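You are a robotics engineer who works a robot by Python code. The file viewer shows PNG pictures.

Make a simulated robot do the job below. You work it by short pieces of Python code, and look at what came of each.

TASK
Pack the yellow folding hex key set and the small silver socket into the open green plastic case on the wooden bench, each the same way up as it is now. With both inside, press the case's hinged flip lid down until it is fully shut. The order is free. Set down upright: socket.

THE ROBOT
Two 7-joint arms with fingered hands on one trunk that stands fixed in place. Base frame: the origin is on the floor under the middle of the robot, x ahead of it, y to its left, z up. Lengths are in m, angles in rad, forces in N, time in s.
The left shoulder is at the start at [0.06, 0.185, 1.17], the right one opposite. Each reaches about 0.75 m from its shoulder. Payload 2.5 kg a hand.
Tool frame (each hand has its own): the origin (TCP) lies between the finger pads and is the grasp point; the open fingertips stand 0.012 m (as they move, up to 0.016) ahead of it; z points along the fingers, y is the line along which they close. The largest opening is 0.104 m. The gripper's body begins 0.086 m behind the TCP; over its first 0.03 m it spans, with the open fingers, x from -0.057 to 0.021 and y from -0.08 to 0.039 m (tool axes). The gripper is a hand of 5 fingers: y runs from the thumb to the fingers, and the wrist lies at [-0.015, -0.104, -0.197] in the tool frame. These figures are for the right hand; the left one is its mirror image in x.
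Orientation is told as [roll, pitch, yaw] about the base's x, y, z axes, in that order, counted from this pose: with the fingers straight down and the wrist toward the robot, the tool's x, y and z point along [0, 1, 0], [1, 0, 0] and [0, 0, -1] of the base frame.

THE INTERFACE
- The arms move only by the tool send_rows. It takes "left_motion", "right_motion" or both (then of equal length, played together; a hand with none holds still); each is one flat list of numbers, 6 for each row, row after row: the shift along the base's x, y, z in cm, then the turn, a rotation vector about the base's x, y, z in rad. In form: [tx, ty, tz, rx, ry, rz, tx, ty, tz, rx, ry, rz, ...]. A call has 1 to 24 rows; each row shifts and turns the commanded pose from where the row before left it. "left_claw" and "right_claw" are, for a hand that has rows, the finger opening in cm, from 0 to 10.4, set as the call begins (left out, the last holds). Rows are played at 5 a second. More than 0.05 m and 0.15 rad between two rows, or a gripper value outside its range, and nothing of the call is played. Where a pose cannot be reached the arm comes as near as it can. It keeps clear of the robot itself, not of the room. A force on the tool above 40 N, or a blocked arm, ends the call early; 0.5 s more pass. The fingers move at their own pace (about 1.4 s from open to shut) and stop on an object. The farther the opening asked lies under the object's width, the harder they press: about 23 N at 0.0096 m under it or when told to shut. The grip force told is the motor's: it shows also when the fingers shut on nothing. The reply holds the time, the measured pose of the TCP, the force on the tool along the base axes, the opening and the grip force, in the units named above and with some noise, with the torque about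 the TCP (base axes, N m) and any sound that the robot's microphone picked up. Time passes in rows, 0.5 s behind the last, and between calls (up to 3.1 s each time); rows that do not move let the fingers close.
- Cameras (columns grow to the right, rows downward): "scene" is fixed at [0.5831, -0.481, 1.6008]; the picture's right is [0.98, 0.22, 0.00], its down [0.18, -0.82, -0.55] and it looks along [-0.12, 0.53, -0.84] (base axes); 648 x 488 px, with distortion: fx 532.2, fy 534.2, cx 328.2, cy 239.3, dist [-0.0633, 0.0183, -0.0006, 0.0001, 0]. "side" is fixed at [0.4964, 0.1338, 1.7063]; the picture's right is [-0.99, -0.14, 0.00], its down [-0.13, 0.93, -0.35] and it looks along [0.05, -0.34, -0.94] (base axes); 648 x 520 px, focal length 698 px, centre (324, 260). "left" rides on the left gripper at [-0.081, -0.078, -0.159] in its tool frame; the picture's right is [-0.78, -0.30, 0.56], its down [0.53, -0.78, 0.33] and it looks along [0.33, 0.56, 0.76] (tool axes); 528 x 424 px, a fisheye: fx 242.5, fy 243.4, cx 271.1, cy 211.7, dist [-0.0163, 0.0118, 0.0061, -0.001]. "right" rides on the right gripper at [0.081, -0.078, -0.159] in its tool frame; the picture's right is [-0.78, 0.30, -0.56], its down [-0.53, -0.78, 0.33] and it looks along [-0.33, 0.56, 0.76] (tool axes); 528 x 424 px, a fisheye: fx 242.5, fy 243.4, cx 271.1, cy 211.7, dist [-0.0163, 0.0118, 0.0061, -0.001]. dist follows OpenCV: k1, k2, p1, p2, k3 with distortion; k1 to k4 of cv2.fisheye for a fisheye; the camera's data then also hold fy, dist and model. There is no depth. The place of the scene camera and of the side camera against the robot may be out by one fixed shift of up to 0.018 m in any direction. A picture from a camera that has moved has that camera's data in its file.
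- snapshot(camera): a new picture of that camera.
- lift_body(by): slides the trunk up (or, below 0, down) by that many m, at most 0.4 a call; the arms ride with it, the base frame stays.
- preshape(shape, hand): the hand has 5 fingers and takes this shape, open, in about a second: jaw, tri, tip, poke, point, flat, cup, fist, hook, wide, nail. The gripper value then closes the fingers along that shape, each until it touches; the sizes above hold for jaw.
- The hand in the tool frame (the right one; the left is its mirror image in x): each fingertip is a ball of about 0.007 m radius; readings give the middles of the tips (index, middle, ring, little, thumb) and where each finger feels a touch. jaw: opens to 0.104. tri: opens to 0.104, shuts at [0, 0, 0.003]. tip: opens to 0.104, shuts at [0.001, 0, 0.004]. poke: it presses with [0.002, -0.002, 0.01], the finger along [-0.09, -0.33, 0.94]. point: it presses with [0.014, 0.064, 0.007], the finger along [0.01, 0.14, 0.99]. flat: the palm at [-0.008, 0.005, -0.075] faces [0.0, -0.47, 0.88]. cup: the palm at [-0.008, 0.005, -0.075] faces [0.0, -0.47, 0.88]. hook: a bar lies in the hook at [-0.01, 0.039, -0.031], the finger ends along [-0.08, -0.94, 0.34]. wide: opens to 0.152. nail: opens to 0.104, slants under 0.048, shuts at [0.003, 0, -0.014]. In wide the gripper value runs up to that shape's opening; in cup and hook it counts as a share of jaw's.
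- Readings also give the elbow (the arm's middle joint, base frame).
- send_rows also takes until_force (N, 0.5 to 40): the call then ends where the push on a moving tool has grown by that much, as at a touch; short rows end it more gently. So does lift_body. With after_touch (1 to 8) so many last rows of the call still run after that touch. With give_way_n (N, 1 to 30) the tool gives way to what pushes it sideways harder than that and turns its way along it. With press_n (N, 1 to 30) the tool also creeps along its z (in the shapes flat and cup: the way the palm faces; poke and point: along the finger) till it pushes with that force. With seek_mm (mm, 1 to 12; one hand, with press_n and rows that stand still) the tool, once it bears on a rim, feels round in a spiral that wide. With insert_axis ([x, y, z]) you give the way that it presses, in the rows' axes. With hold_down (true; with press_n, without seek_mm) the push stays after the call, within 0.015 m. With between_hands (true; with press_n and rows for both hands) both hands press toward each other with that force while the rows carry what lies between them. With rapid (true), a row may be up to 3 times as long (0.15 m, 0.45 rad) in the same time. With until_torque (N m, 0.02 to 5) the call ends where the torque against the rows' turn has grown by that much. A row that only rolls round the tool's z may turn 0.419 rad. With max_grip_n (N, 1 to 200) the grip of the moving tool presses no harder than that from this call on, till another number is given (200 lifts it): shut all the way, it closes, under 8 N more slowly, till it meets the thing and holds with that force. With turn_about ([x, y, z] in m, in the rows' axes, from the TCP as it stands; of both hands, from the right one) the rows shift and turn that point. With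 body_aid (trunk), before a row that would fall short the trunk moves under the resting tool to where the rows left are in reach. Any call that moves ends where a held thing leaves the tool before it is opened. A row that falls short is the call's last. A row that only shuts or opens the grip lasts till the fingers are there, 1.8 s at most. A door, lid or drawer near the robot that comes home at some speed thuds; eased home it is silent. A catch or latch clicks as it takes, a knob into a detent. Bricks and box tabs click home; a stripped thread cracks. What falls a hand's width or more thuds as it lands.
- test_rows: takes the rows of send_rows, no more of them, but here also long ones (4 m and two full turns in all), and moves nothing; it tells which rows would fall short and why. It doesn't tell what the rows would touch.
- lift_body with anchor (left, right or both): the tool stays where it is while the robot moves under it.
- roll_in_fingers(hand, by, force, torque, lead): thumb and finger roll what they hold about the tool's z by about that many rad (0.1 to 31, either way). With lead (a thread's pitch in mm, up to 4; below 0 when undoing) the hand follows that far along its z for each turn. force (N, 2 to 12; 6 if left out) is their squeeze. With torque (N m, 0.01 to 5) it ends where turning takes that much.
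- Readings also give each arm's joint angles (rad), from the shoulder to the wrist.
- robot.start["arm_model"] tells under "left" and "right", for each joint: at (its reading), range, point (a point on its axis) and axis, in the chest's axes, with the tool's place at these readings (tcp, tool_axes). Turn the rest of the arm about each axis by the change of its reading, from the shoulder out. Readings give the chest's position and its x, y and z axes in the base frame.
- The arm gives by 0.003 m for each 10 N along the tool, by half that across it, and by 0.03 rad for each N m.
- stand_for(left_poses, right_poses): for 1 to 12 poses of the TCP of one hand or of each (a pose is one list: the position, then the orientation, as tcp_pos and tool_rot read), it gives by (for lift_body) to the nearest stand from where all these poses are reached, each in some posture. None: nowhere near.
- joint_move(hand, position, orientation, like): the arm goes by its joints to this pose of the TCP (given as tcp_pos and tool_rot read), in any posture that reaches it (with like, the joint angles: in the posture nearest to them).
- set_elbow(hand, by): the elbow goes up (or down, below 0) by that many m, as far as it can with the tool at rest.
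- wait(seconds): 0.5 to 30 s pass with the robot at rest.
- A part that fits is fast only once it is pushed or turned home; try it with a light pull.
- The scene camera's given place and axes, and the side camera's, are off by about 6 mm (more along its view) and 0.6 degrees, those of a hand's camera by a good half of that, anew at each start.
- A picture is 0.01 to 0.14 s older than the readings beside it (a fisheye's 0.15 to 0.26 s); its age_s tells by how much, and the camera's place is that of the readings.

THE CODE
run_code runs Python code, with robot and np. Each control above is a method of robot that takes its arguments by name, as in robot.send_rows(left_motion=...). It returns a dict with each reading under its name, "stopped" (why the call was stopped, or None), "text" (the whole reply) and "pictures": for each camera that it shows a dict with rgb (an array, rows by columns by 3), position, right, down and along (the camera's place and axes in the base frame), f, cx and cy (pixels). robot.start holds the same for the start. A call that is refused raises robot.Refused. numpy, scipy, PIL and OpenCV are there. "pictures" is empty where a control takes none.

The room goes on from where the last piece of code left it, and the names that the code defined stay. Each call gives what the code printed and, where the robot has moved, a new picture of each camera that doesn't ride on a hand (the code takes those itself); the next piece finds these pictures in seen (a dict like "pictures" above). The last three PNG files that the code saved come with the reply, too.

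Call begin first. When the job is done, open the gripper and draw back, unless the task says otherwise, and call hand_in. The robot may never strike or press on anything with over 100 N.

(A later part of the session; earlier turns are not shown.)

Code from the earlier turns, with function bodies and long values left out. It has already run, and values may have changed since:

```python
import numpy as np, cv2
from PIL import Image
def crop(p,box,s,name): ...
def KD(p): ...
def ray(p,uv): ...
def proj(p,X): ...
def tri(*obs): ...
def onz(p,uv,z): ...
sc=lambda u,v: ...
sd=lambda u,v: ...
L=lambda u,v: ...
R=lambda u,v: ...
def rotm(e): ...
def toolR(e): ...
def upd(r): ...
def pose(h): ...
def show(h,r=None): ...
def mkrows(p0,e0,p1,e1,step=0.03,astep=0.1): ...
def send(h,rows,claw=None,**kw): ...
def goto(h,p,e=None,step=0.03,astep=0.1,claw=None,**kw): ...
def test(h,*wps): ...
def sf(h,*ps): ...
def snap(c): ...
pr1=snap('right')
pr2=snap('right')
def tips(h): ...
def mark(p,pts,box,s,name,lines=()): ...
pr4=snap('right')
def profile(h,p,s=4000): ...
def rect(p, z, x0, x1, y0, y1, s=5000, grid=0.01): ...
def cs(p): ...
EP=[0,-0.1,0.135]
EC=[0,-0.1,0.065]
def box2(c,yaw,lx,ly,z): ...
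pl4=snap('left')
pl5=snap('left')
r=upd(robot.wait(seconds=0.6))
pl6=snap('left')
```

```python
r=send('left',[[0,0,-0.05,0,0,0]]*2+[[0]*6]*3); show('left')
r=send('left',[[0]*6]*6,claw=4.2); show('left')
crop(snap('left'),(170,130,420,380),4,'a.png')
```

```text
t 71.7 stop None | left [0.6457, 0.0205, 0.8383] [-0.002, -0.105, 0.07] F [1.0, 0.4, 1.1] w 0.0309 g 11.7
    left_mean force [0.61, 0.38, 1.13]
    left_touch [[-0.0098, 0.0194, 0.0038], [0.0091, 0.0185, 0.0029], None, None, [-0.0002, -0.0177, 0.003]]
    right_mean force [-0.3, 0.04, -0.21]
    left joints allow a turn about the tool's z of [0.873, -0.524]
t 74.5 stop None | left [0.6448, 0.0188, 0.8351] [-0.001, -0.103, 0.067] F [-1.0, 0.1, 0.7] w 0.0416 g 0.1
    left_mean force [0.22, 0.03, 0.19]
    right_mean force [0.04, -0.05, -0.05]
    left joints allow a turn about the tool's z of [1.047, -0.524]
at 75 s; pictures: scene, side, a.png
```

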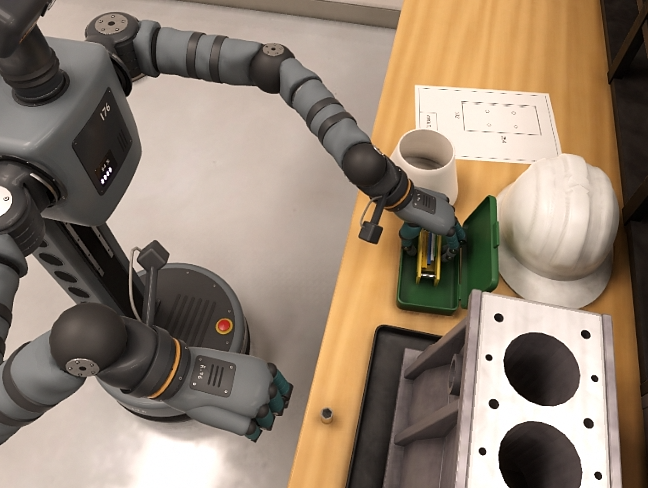

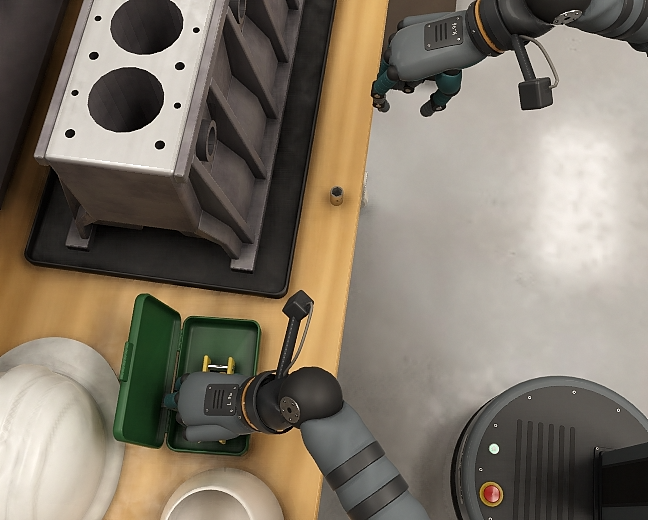

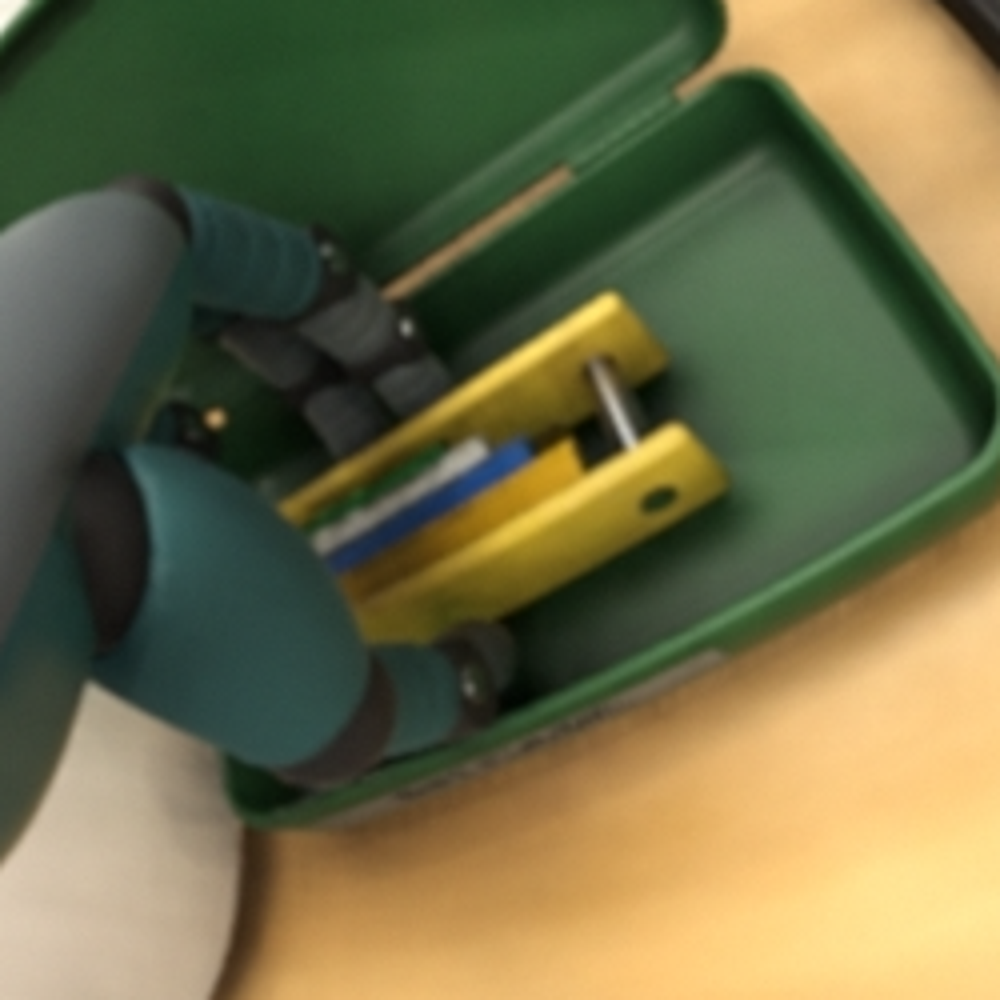

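```python
r=send('left',[[0.01,0,0.4,0,0,0]]*8+[[0,0,1.0,0,0,0]]*3); show('left')
goto('left',[0.60,0.015,0.98],EC,step=0.02)
goto('left',[0.47,0.06,1.02],[0,-0.1,0])
goto('left',[0.42,0.2,1.02],[0,-0.1,0])
sp=cs(snap('side'))
Image.fromarray(rect(sp,0.84,0.56,0.76,-0.11,0.11,s=4000)).save('a.png')
ims=[rect(p,z,0.50,0.57,-0.32,-0.25,s=5000) for z in (0.84,0.812) for p in (sp,pr1,pr2,pr4)]
ims=[i[:350,:350] for i in ims]
Image.fromarray(np.vstack([np.hstack(ims[:4]),np.hstack(ims[4:])])).save('b.png')
```

```text
t 77.1 stop None | left [0.646, 0.0192, 0.8983] [-0.002, -0.105, 0.069] F [-0.2, -0.1, 0.1] w 0.0416 g 0.0
    left joints allow a turn about the tool's z of [0.873, -0.524]
t 78.6 stop None | left [0.599, 0.0155, 0.9793] [0.005, -0.094, 0.061] F [0.0, -0.2, -0.1] w 0.0416 g 0.0
    left joints allow a turn about the tool's z of [1.222, -0.873]
t 80.1 stop None | left [0.4701, 0.0611, 1.0198] [-0.001, -0.106, 0.005] F [0.0, -1.1, 0.6] w 0.0416 g 0.2
    left joints allow a turn about the tool's z of [2.269, -1.92]
t 81.6 stop None | left [0.4215, 0.1996, 1.0205] [-0.002, -0.097, -0.004] F [-0.4, 0.0, 0.3] w 0.0416 g 0.0
    left joints allow a turn about the tool's z of [2.793, -2.443]
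at 82 s; pictures: scene, side, a.png, b.png
```

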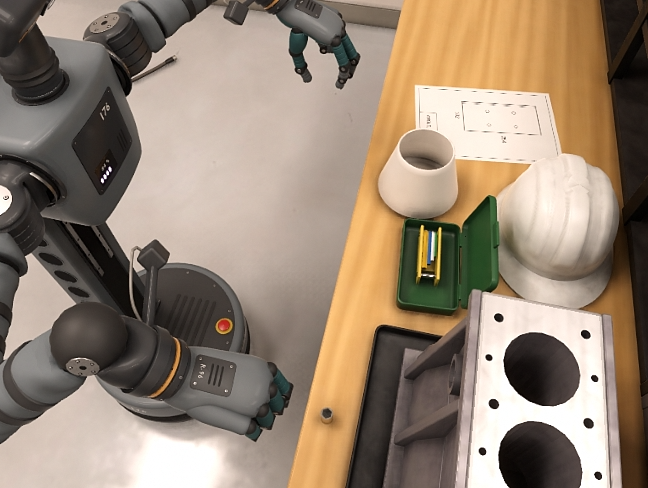

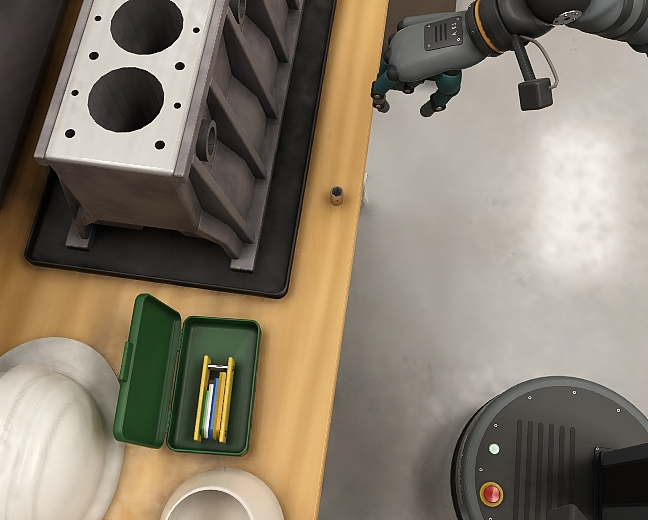

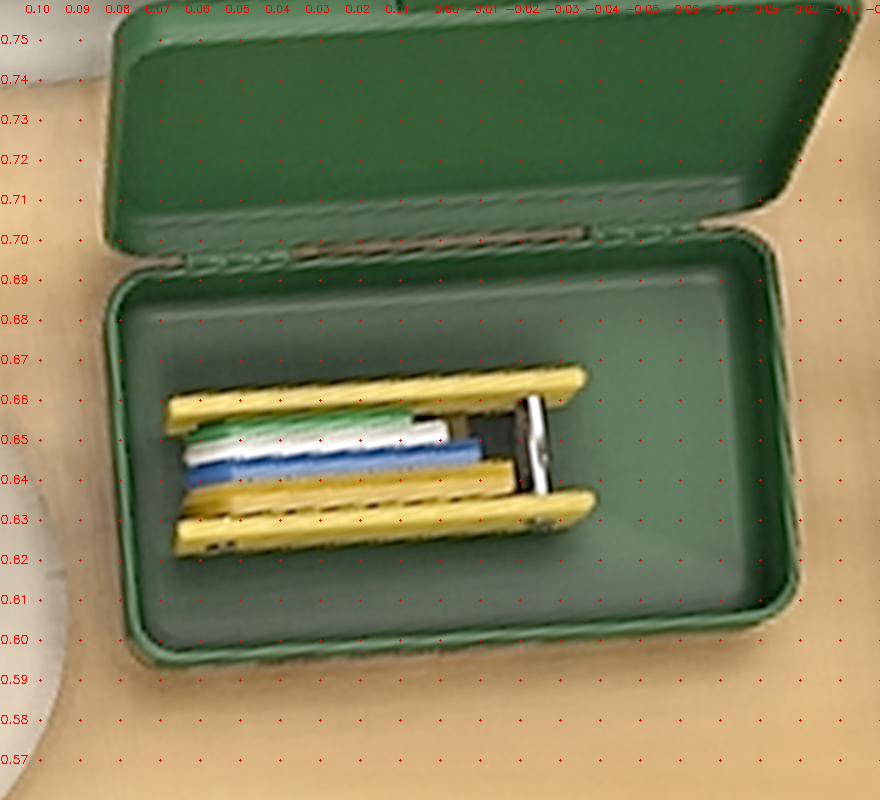

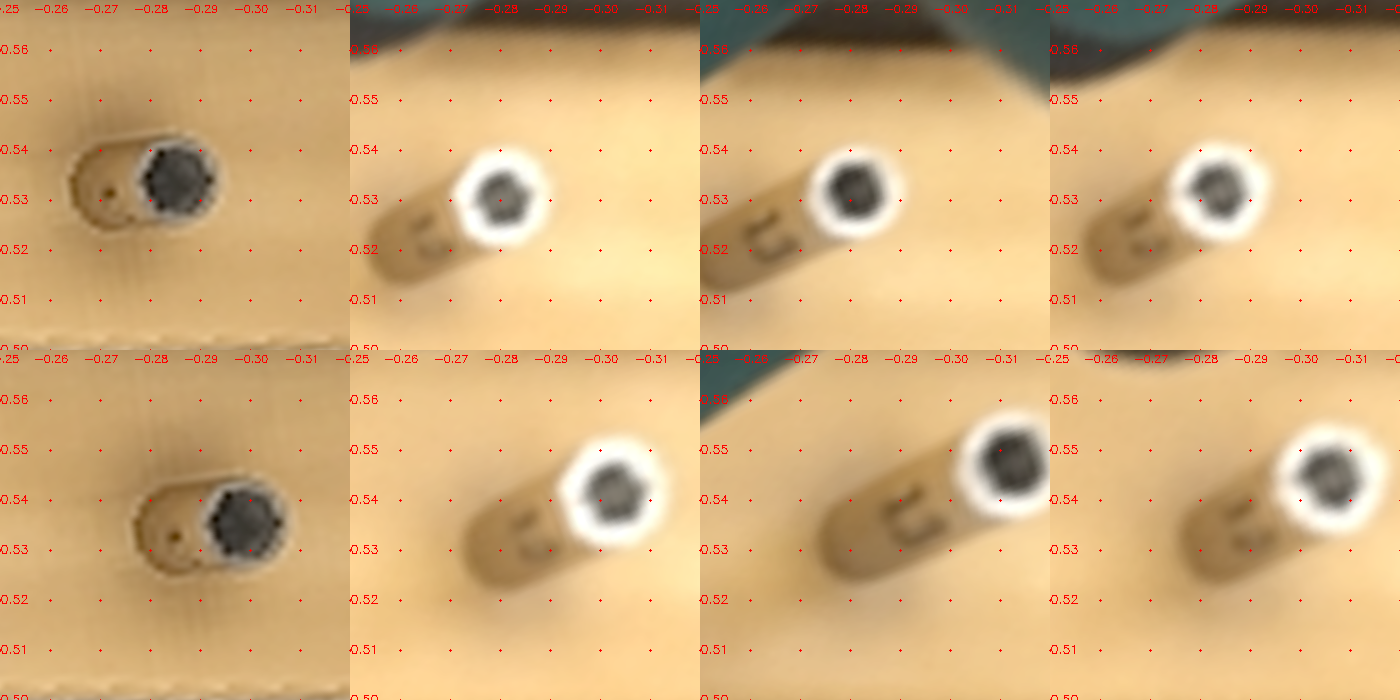

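```python
ES=[0,-0.06,0.1]
test('right',([0.532,-0.283,0.92],ES),([0.532,-0.283,0.834],ES),([0.532,-0.283,0.9],ES),([0.55,-0.08,0.9],ES),([0.65,-0.06,0.9],ES),([0.65,-0.06,0.835],ES),([0.656,-0.06,0.835],ES))
goto('right',[0.53,-0.285,0.92],ES,claw=3.6)
goto('right',[0.532,-0.283,0.865],ES,step=0.012)
r=upd(robot.wait(seconds=0.5)); show('right'); print(tips('right'))
p=snap('right'); pr5=p
def circ(c,r,z): return [[c[0]+r*np.cos(a),c[1]+r*np.sin(a),z] for a in np.linspace(0,2*np.pi,13)]
mark(p,tips('right')[[0,4]],(200,200,330,330),7,'a.png',[circ((0.5325,-0.283),0.009,0.84),circ((0.5325,-0.283),0.009,0.812)])
mark(cs(snap('side')),tips('right')[[0,4]],(280,140,400,240),8,'b.png',[circ((0.5325,-0.283),0.009,0.84)])
```

```text
every row is in reach
right fingertips at the last pose, as now bent (base frame): [[0.68, -0.058, 0.834], [0.649, -0.07, 0.883], [0.647, -0.086, 0.891], [0.647, -0.097, 0.898], [0.629, -0.063, 0.832]]
t 82.9 stop None | right [0.5292, -0.2839, 0.9209] [0.002, -0.06, 0.099] F [-0.1, 0.3, 0.3] w 0.0377 g 0.0
    right joints allow a turn about the tool's z of [2.269, -0.175]
t 84.4 stop None | right [0.5313, -0.2831, 0.8652] [0.003, -0.06, 0.099] F [-0.5, -0.7, -0.9] w 0.0377 g 0.1
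    right joints allow a turn about the tool's z of [2.443, -0.175]
t 84.9 stop None | right [0.5313, -0.2836, 0.8655] [0.002, -0.06, 0.101] F [-0.5, 0.0, 0.7] w 0.0377 g 0.1
    left_mean force [-0.4, 0.19, 0.24]
    right_mean force [-0.32, 0.12, 0.17]
[[ 0.5562 -0.2813  0.8632]
 [ 0.5249 -0.2932  0.9121]
 [ 0.5235 -0.31    0.9193]
 [ 0.5249 -0.3203  0.927 ]
 [ 0.5058 -0.2863  0.8607]]
at 85 s; pictures: scene, side, a.png, b.png
```

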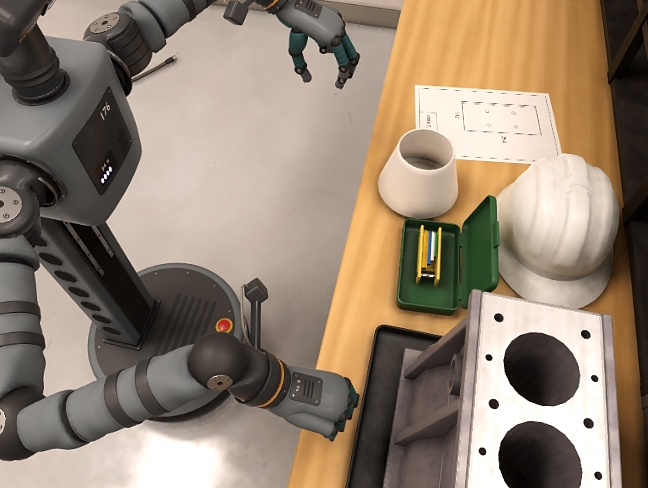

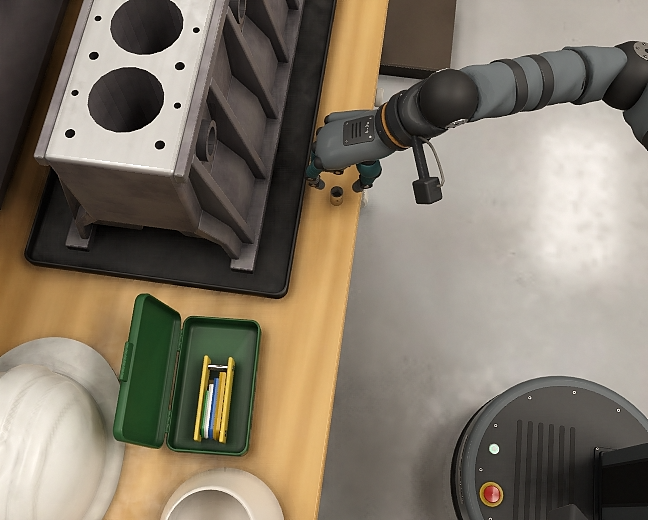

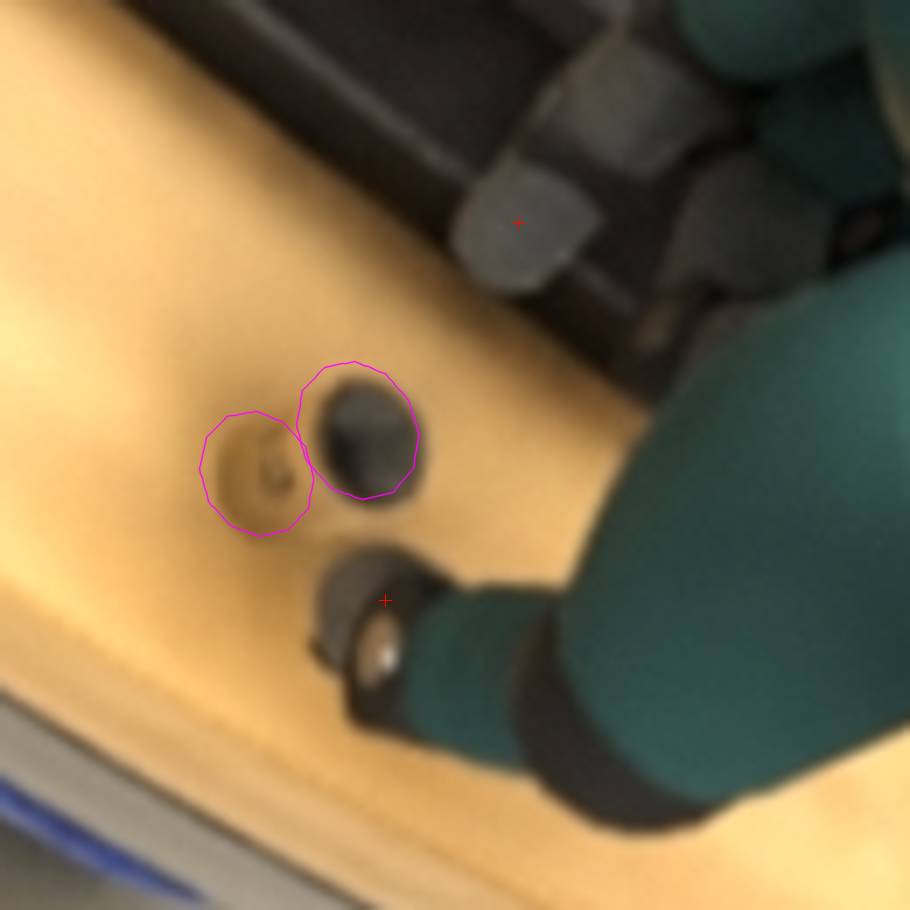

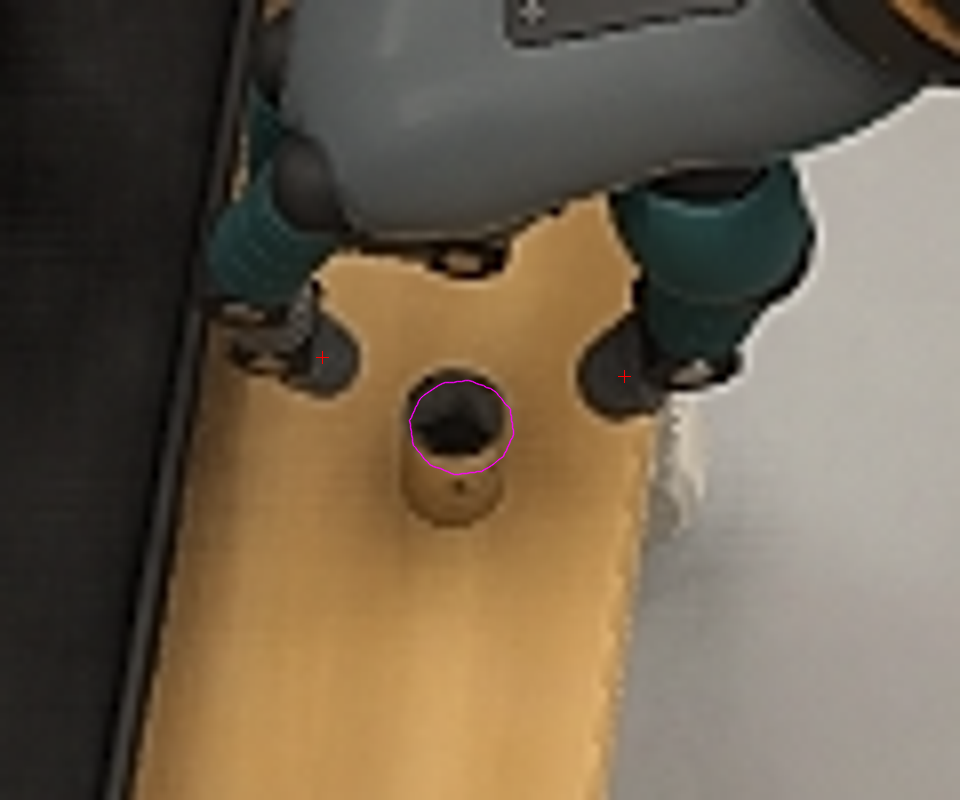

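```python
goto('right',[0.5328,-0.285,0.8345],ES,step=0.005,until_force=2.5)
r=send('right',[[0]*6]*4,claw=2.7); show('right'); print(tips('right'))
p=snap('right'); pr6=p
C=(0.5328,-0.285)
mark(p,tips('right')[[0,4]],(215,210,315,310),9,'a.png',[circ(C,0.009,0.84),circ(C,0.009,0.812)])
mark(cs(snap('side')),tips('right')[[0,4]],(295,160,385,230),10,'b.png',[circ(C,0.009,0.84)])
```

```text
t 86.6 stop None | right [0.533, -0.2867, 0.8356] [-0.005, -0.057, 0.101] F [0.5, -0.5, -0.6] w 0.0377 g 0.1
    right joints allow a turn about the tool's z of [2.443, -0.175]
t 88.2 stop None | right [0.533, -0.2867, 0.8361] [-0.007, -0.06, 0.102] F [0.4, -0.1, 0.0] w 0.0266 g 0.1
    left_mean force [-0.11, -0.11, 0.09]
    right_mean force [0.0, -0.07, 0.16]
    right joints allow a turn about the tool's z of [2.443, -0.175]
[[ 0.5529 -0.284   0.8335]
 [ 0.5266 -0.2959  0.8828]
 [ 0.5251 -0.3127  0.8901]
 [ 0.5265 -0.3228  0.898 ]
 [ 0.5111 -0.2894  0.831 ]]
at 88 s; pictures: scene, side, a.png, b.png
```

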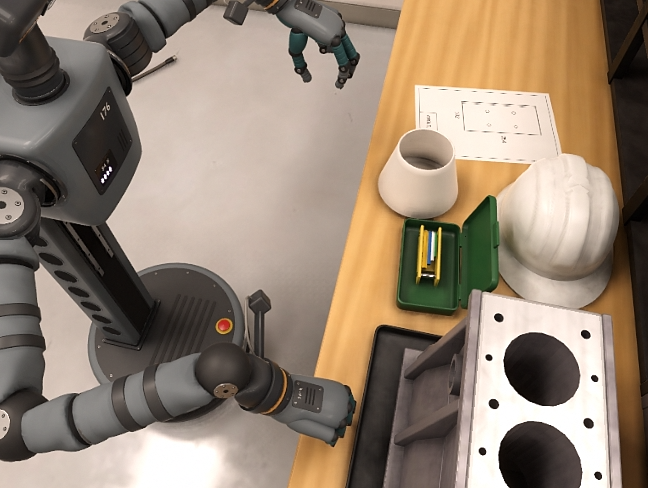

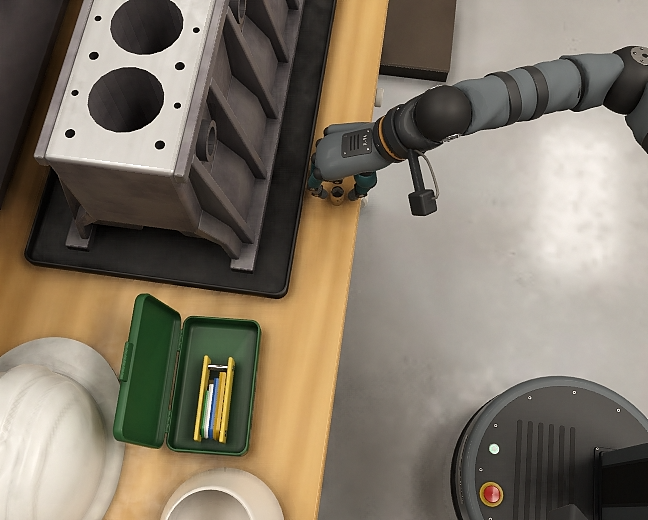

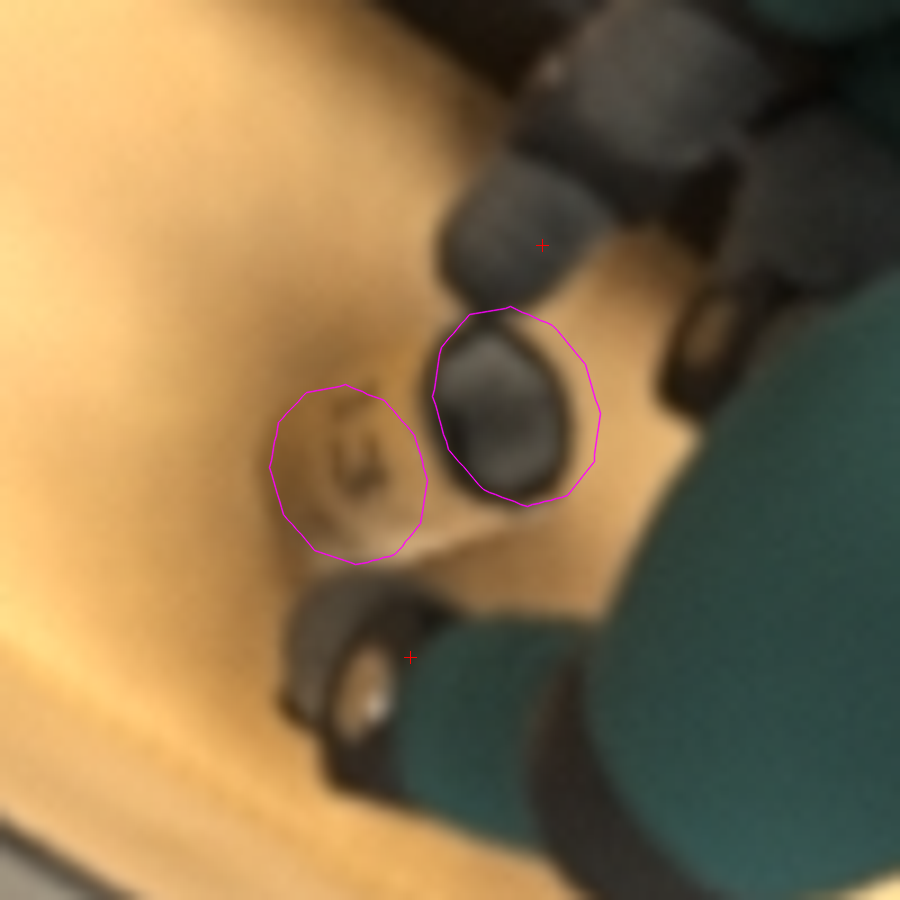

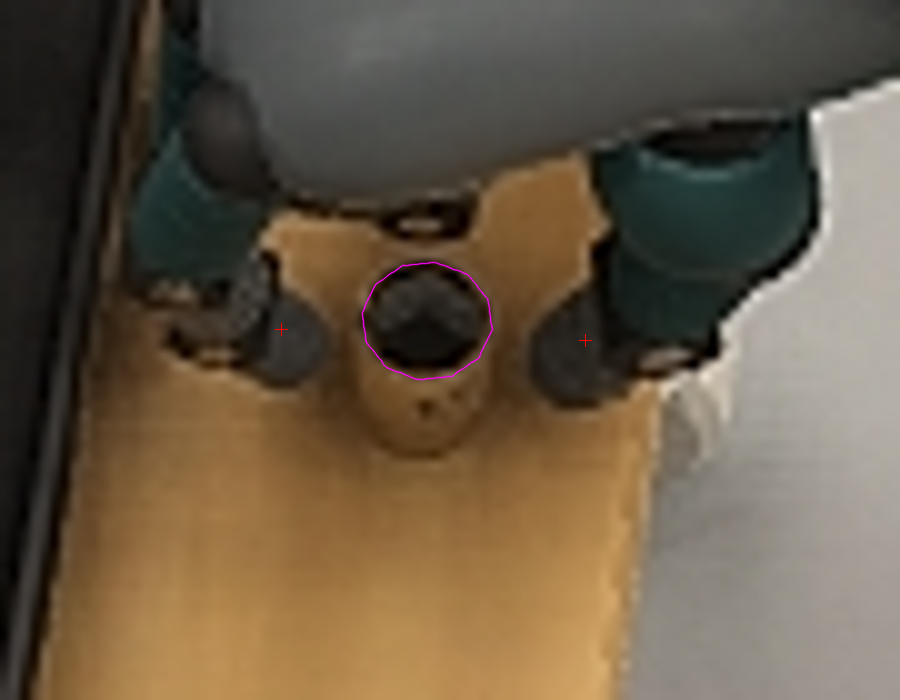

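```python
r=send('right',[[0]*6]*10,claw=0,max_grip_n=6); show('right'); print(r['right_fingertips']); gp2=pose('right')
p=snap('right'); pr7=p
crop(p,(215,210,315,310),9,'a.png'); crop(snap('side'),(295,160,385,230),10,'b.png')
```

```text
t 90.8 stop None | right [0.5331, -0.2855, 0.8344] [-0.007, -0.06, 0.102] F [-0.2, -0.4, 0.0] w 0.0131 g 6.0
    left_mean force [0.06, -0.01, -0.3]
    right_mean force [-0.07, 0.12, 0.0]
    right_touch [[-0.0004, 0.01, 0.0047], None, None, None, [-0.0015, -0.0073, 0.0032]]
    right joints allow a turn about the tool's z of [2.443, -0.175]
[[0.0009, 0.015, 0.0036], [-0.0082, -0.0016, -0.0592], [-0.0252, -0.0041, -0.0649], [-0.0368, -0.0057, -0.0697], [-0.0003, -0.0133, 0.0036]]
at 91 s; pictures: scene, side, a.png, b.png
```

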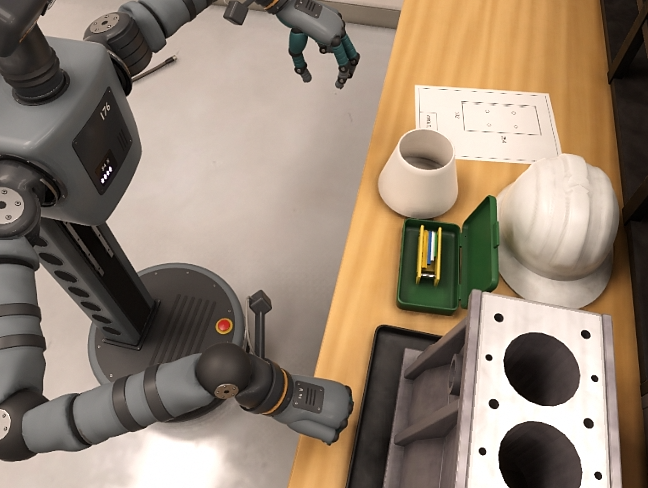

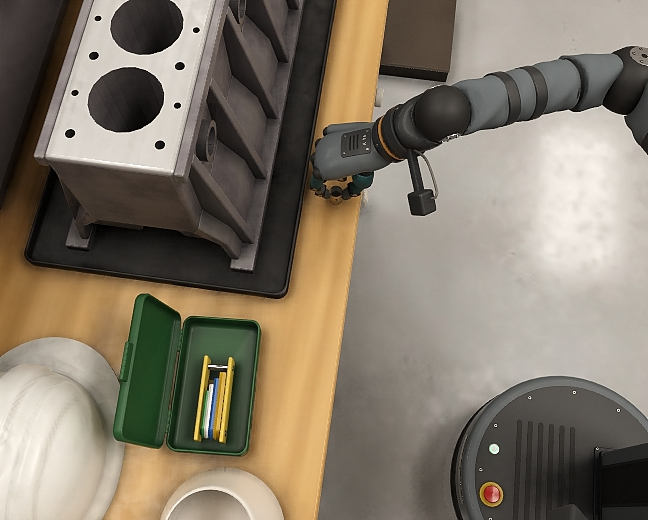

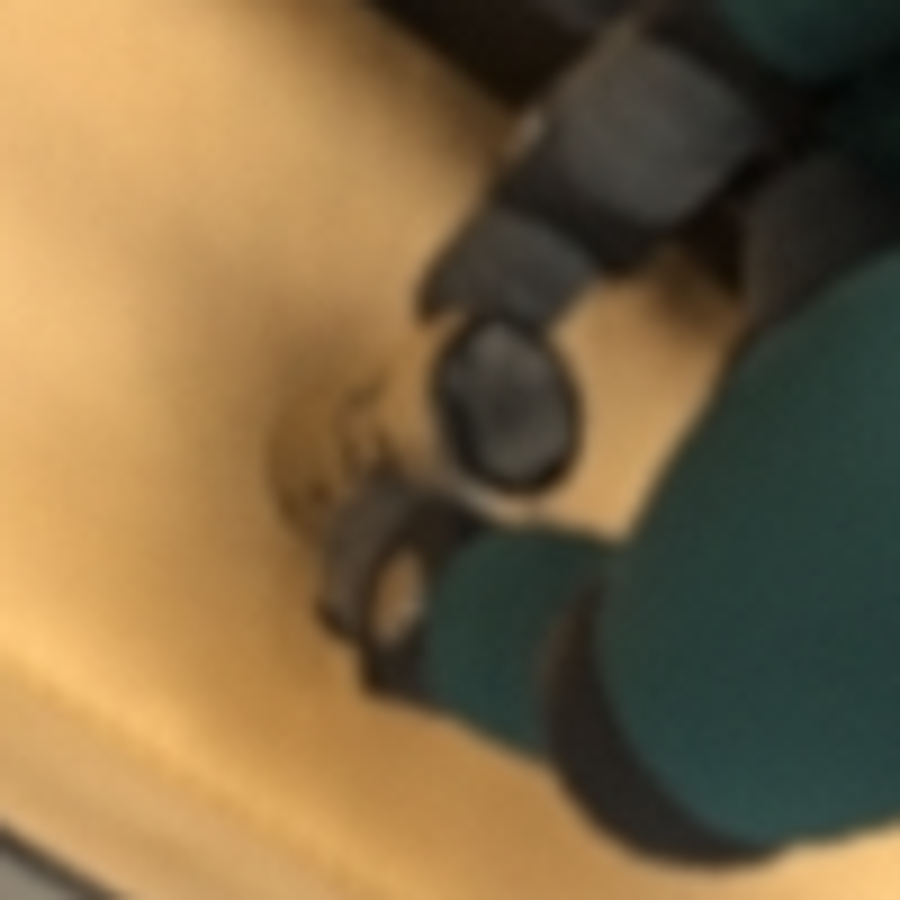

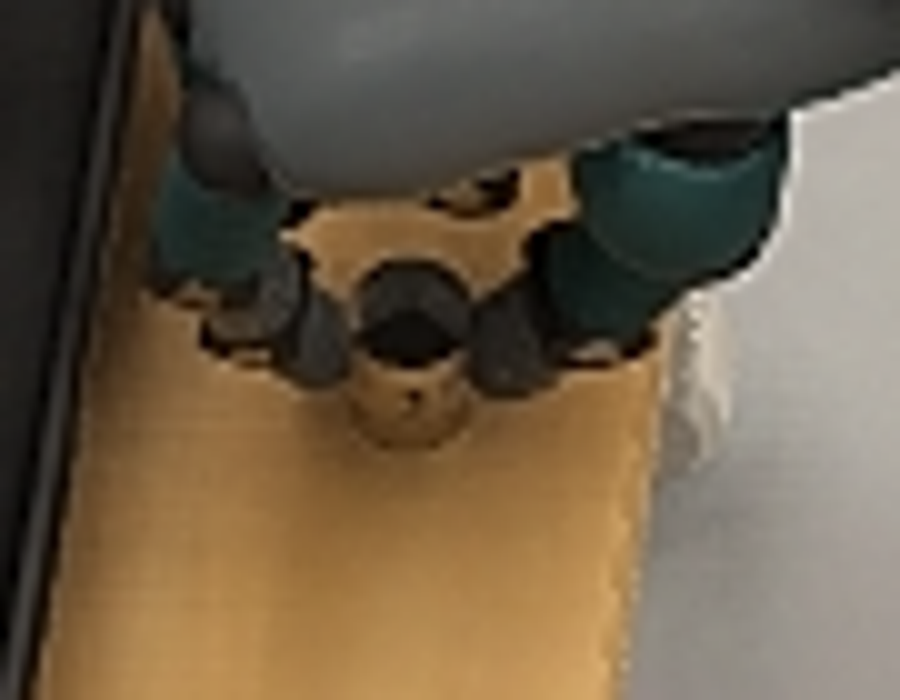

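```python
r=send('right',[[0,0,0.3,0,0,0]]*5+[[0]*6]*4); show('right')
p=snap('right'); pr8=p
crop(p,(215,210,315,310),9,'a.png'); crop(snap('side'),(295,160,385,230),10,'b.png')
```

```text
t 92.7 stop None | right [0.5326, -0.2845, 0.8501] [-0.007, -0.06, 0.102] F [0.0, 0.0, -1.0] w 0.0129 g 5.8
    left_mean force [-0.12, 0.13, 0.07]
    right_mean force [-0.12, -0.03, -0.37]
    right_touch [[0.001, 0.0104, 0.0036], None, None, None, [0.0, -0.0065, 0.0028]]
    right joints allow a turn about the tool's z of [2.443, -0.175]
at 93 s; pictures: scene, side, a.png, b.png
```

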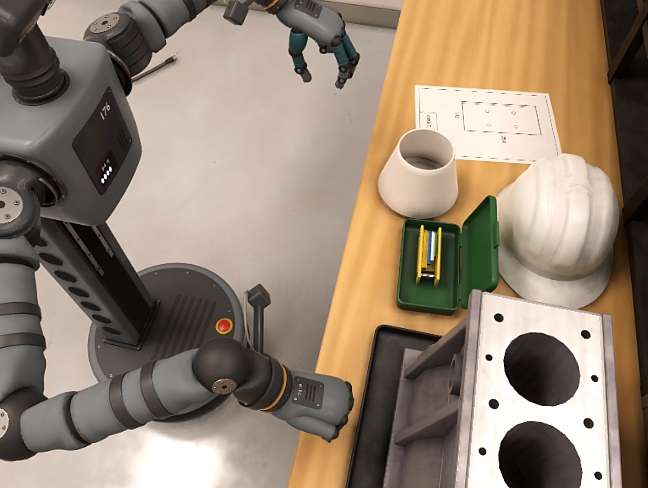

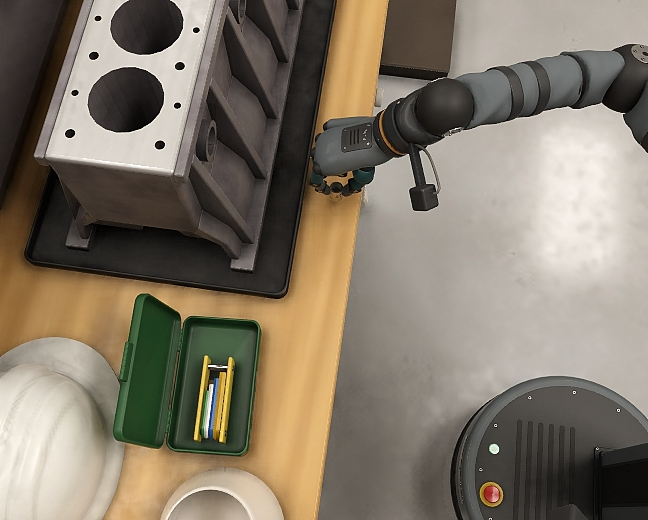

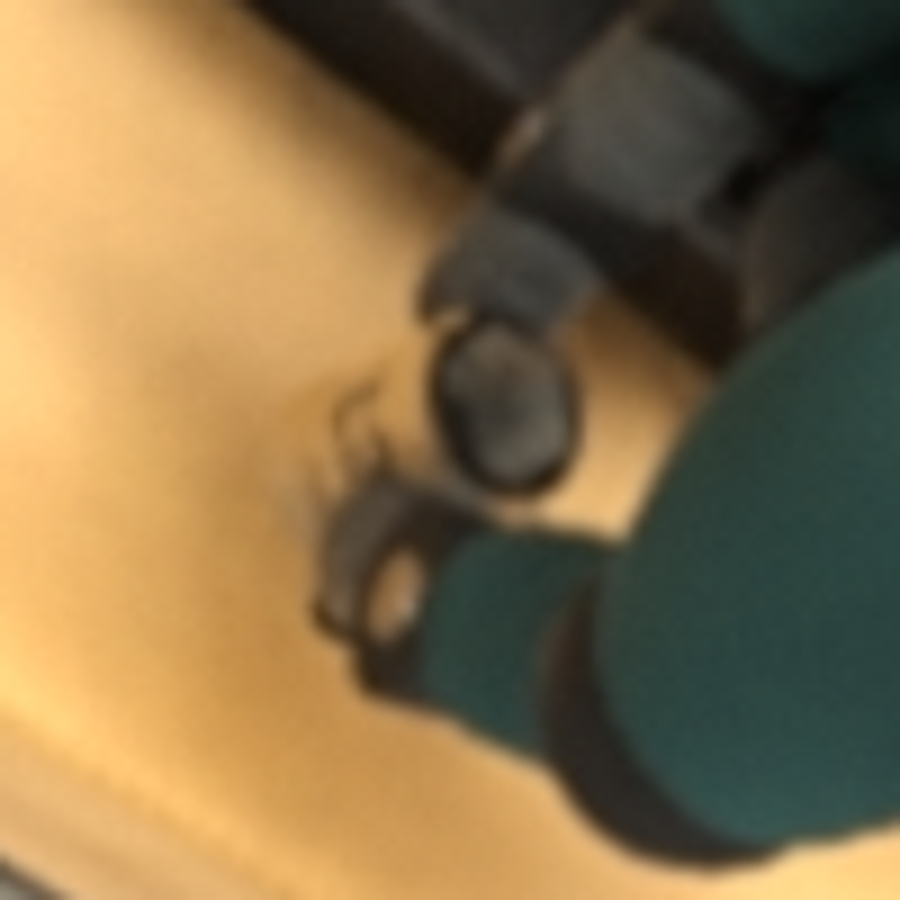

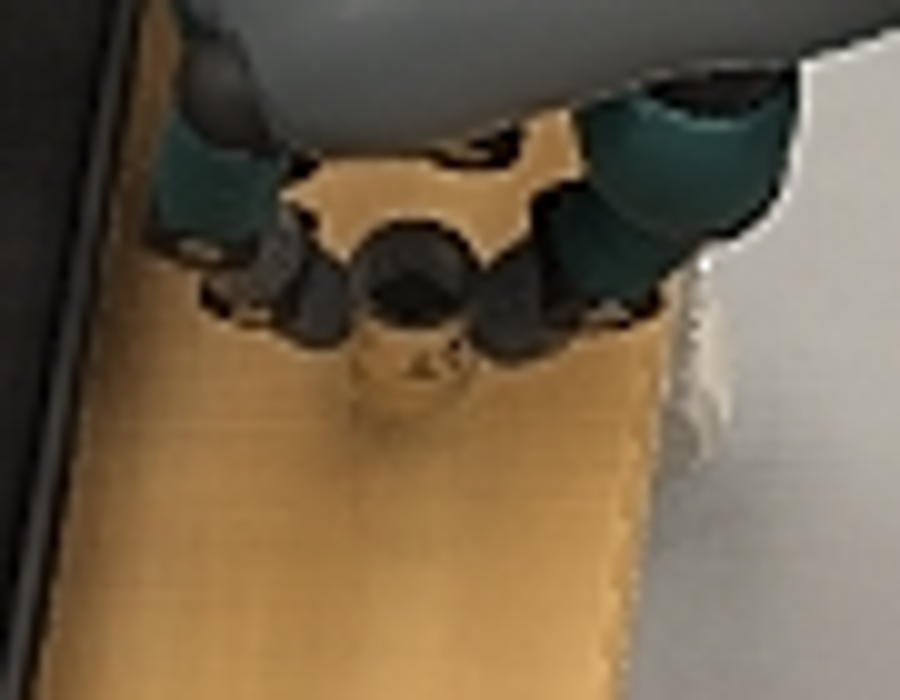

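```python
goto('right',[0.533,-0.275,0.89],ES,step=0.012)
goto('right',[0.55,-0.08,0.89],ES,step=0.018)
goto('right',[0.62,-0.061,0.89],ES,step=0.014)
goto('right',[0.651,-0.0605,0.872],ES,step=0.008)
r=upd(robot.wait(seconds=0.5)); show('right'); print(r['right_joint angles'])
p=snap('right'); pr9=p
C2=(0.6525,-0.0605)
mark(p,[],(170,170,340,340),6,'a.png',[circ(C2,0.009,0.816)])
mark(cs(snap('side')),[],(160,280,290,400),8,'b.png',[circ(C2,0.009,0.816)])
```

```text
t 94.0 stop None | right [0.5337, -0.2759, 0.8897] [0.002, -0.059, 0.1] F [0.0, -0.9, -0.5] w 0.0129 g 6.1
    right_touch [[0.0018, 0.0098, 0.0042], None, None, None, [-0.0003, -0.0066, 0.0028]]
    right joints allow a turn about the tool's z of [2.269, -0.175]
t 97.3 stop None | right [0.5515, -0.0804, 0.8903] [0.0, -0.063, 0.1] F [0.5, 1.0, 0.1] w 0.013 g 6.0
    right_touch [[0.0013, 0.0105, 0.0041], None, None, None, [-0.0002, -0.0067, 0.003]]
    right joints allow a turn about the tool's z of [1.745, -0.524]
t 99.0 stop None | right [0.6189, -0.0605, 0.8887] [0.0, -0.059, 0.1] F [0.9, -0.4, -0.9] w 0.013 g 5.7
    right_touch [[0.0007, 0.0108, 0.0036], None, None, None, [-0.0003, -0.0074, 0.0026]]
    right joints allow a turn about the tool's z of [1.047, -0.349]
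t 100.4 stop None | right [0.6507, -0.06, 0.8731] [0.0, -0.059, 0.1] F [-1.8, 0.4, -0.7] w 0.013 g 5.9
    right_touch [[0.0004, 0.0098, 0.0033], None, None, None, [-0.0006, -0.0064, 0.0028]]
    right joints allow a turn about the tool's z of [0.698, -0.349]
t 100.9 stop None | right [0.6507, -0.0601, 0.8732] [0.0, -0.059, 0.099] F [0.0, 0.4, 0.0] w 0.013 g 5.5
    left_mean force [0.19, -0.19, 0.12]
    right_mean force [0.15, 0.1, -0.03]
    right_touch [[0.0013, 0.0104, 0.0039], None, None, None, [-0.0002, -0.0068, 0.0029]]
[1.44, 0.229, -1.148, 0.97, -2.292, 1.215, -2.546]
at 101 s; pictures: scene, side, a.png, b.png
```

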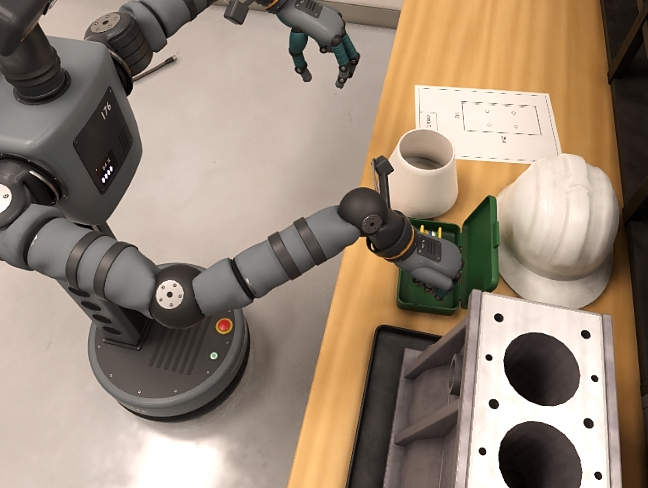

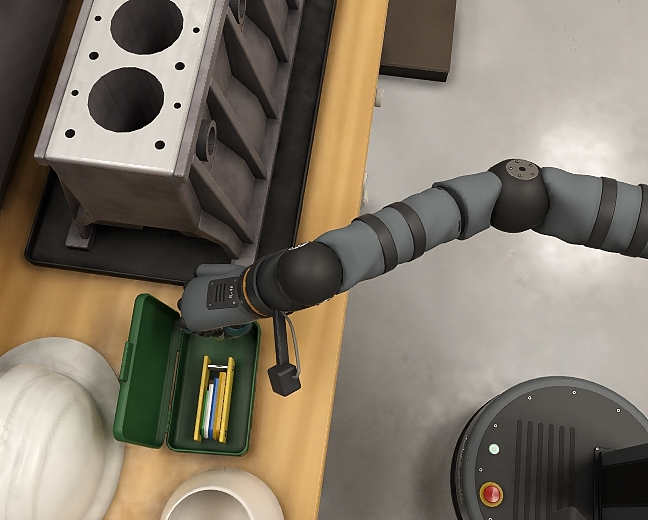

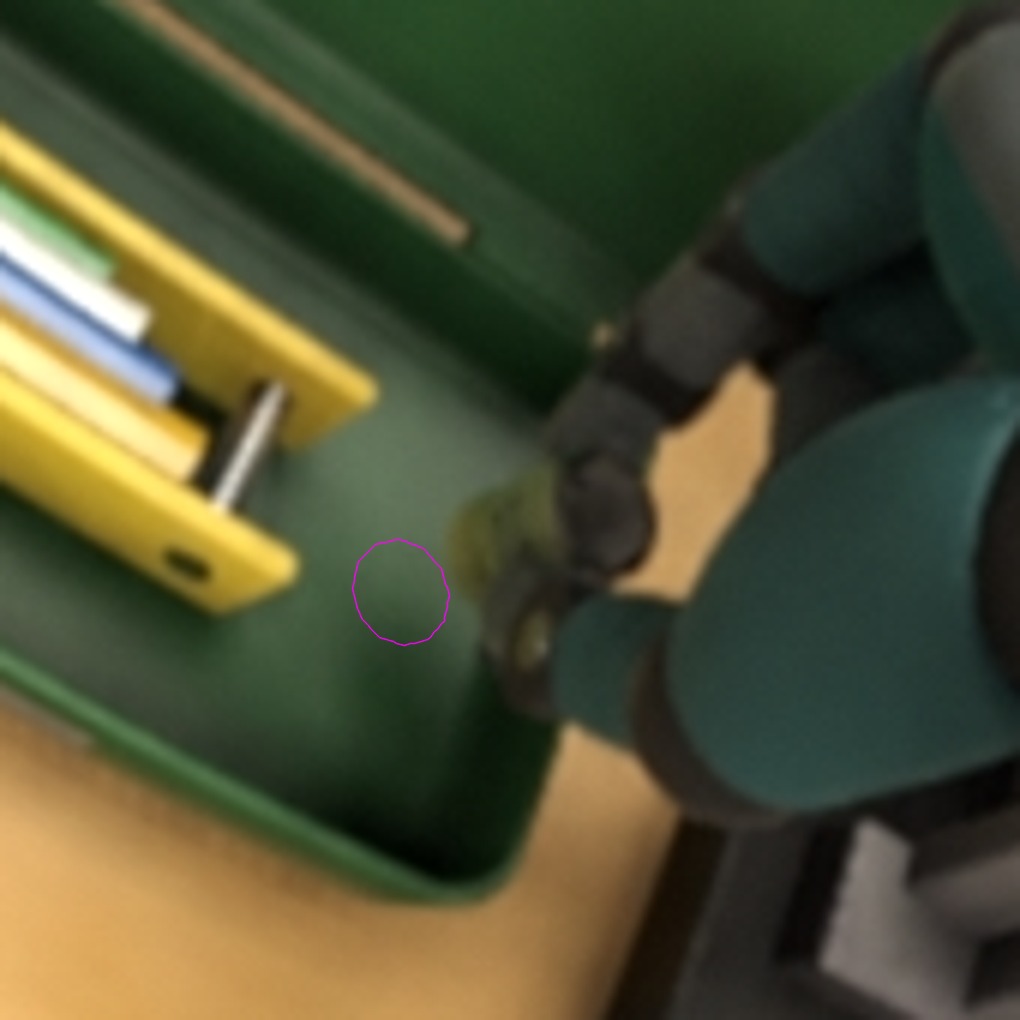

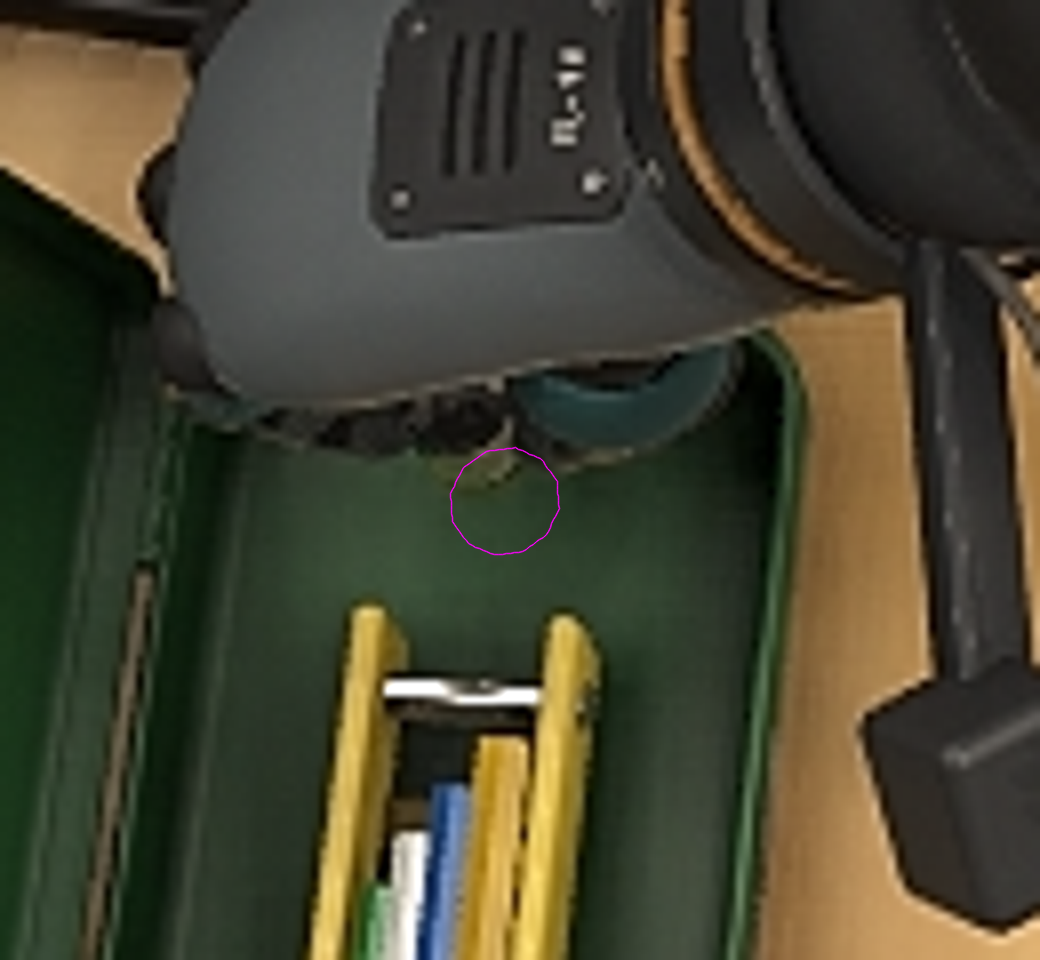

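```python
goto('right',[0.651,-0.059,0.846],ES,step=0.004,until_force=2.5)
r=send('right',[[0,0,-0.1,0,0,0]]*13,until_force=1.5); show('right')
r=upd(robot.wait(seconds=0.6)); show('right')
p=snap('right'); pr10=p
crop(p,(190,180,330,330),7,'a.png'); crop(snap('side'),(160,280,290,400),8,'b.png')
```

```text
t 102.7 stop None | right [0.6516, -0.0591, 0.8465] [0.0, -0.059, 0.101] F [0.5, -0.5, -1.2] w 0.013 g 5.7
    right_touch [[0.0012, 0.0111, 0.0033], None, None, None, [-0.0002, -0.0079, 0.0034]]
    right joints allow a turn about the tool's z of [0.873, -0.349]
t 105.2 stop stopped in row 10 (right hand): the force on the tool changed by as much as was asked; the commanded pose now lies on the row's line, as far along as the tool got | right [0.6503, -0.0593, 0.8389] [0.0, -0.059, 0.099] F [0.1, 0.0, 0.1] w 0.0133 g 6.6
    right_touch [[0.0009, 0.0095, 0.0028], None, None, None, [-0.0016, -0.0082, 0.0035]]
    right joints allow a turn about the tool's z of [0.698, -0.349]
    stopped in row 10 (right hand) the force on the tool changed by as much as was asked; the commanded pose now lies on the row's line, as far along as the tool got
t 105.8 stop None | right [0.6503, -0.0594, 0.839] [0.0, -0.059, 0.099] F [-0.3, 0.0, 0.2] w 0.0132 g 5.9
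    left_mean force [0.16, -0.11, 0.03]
    right_mean force [-0.35, 0.14, 0.03]
    right_touch [[0.0016, 0.0091, 0.0031], None, None, None, [-0.0001, -0.0075, 0.0036]]
at 106 s; pictures: scene, side, a.png, b.png
```

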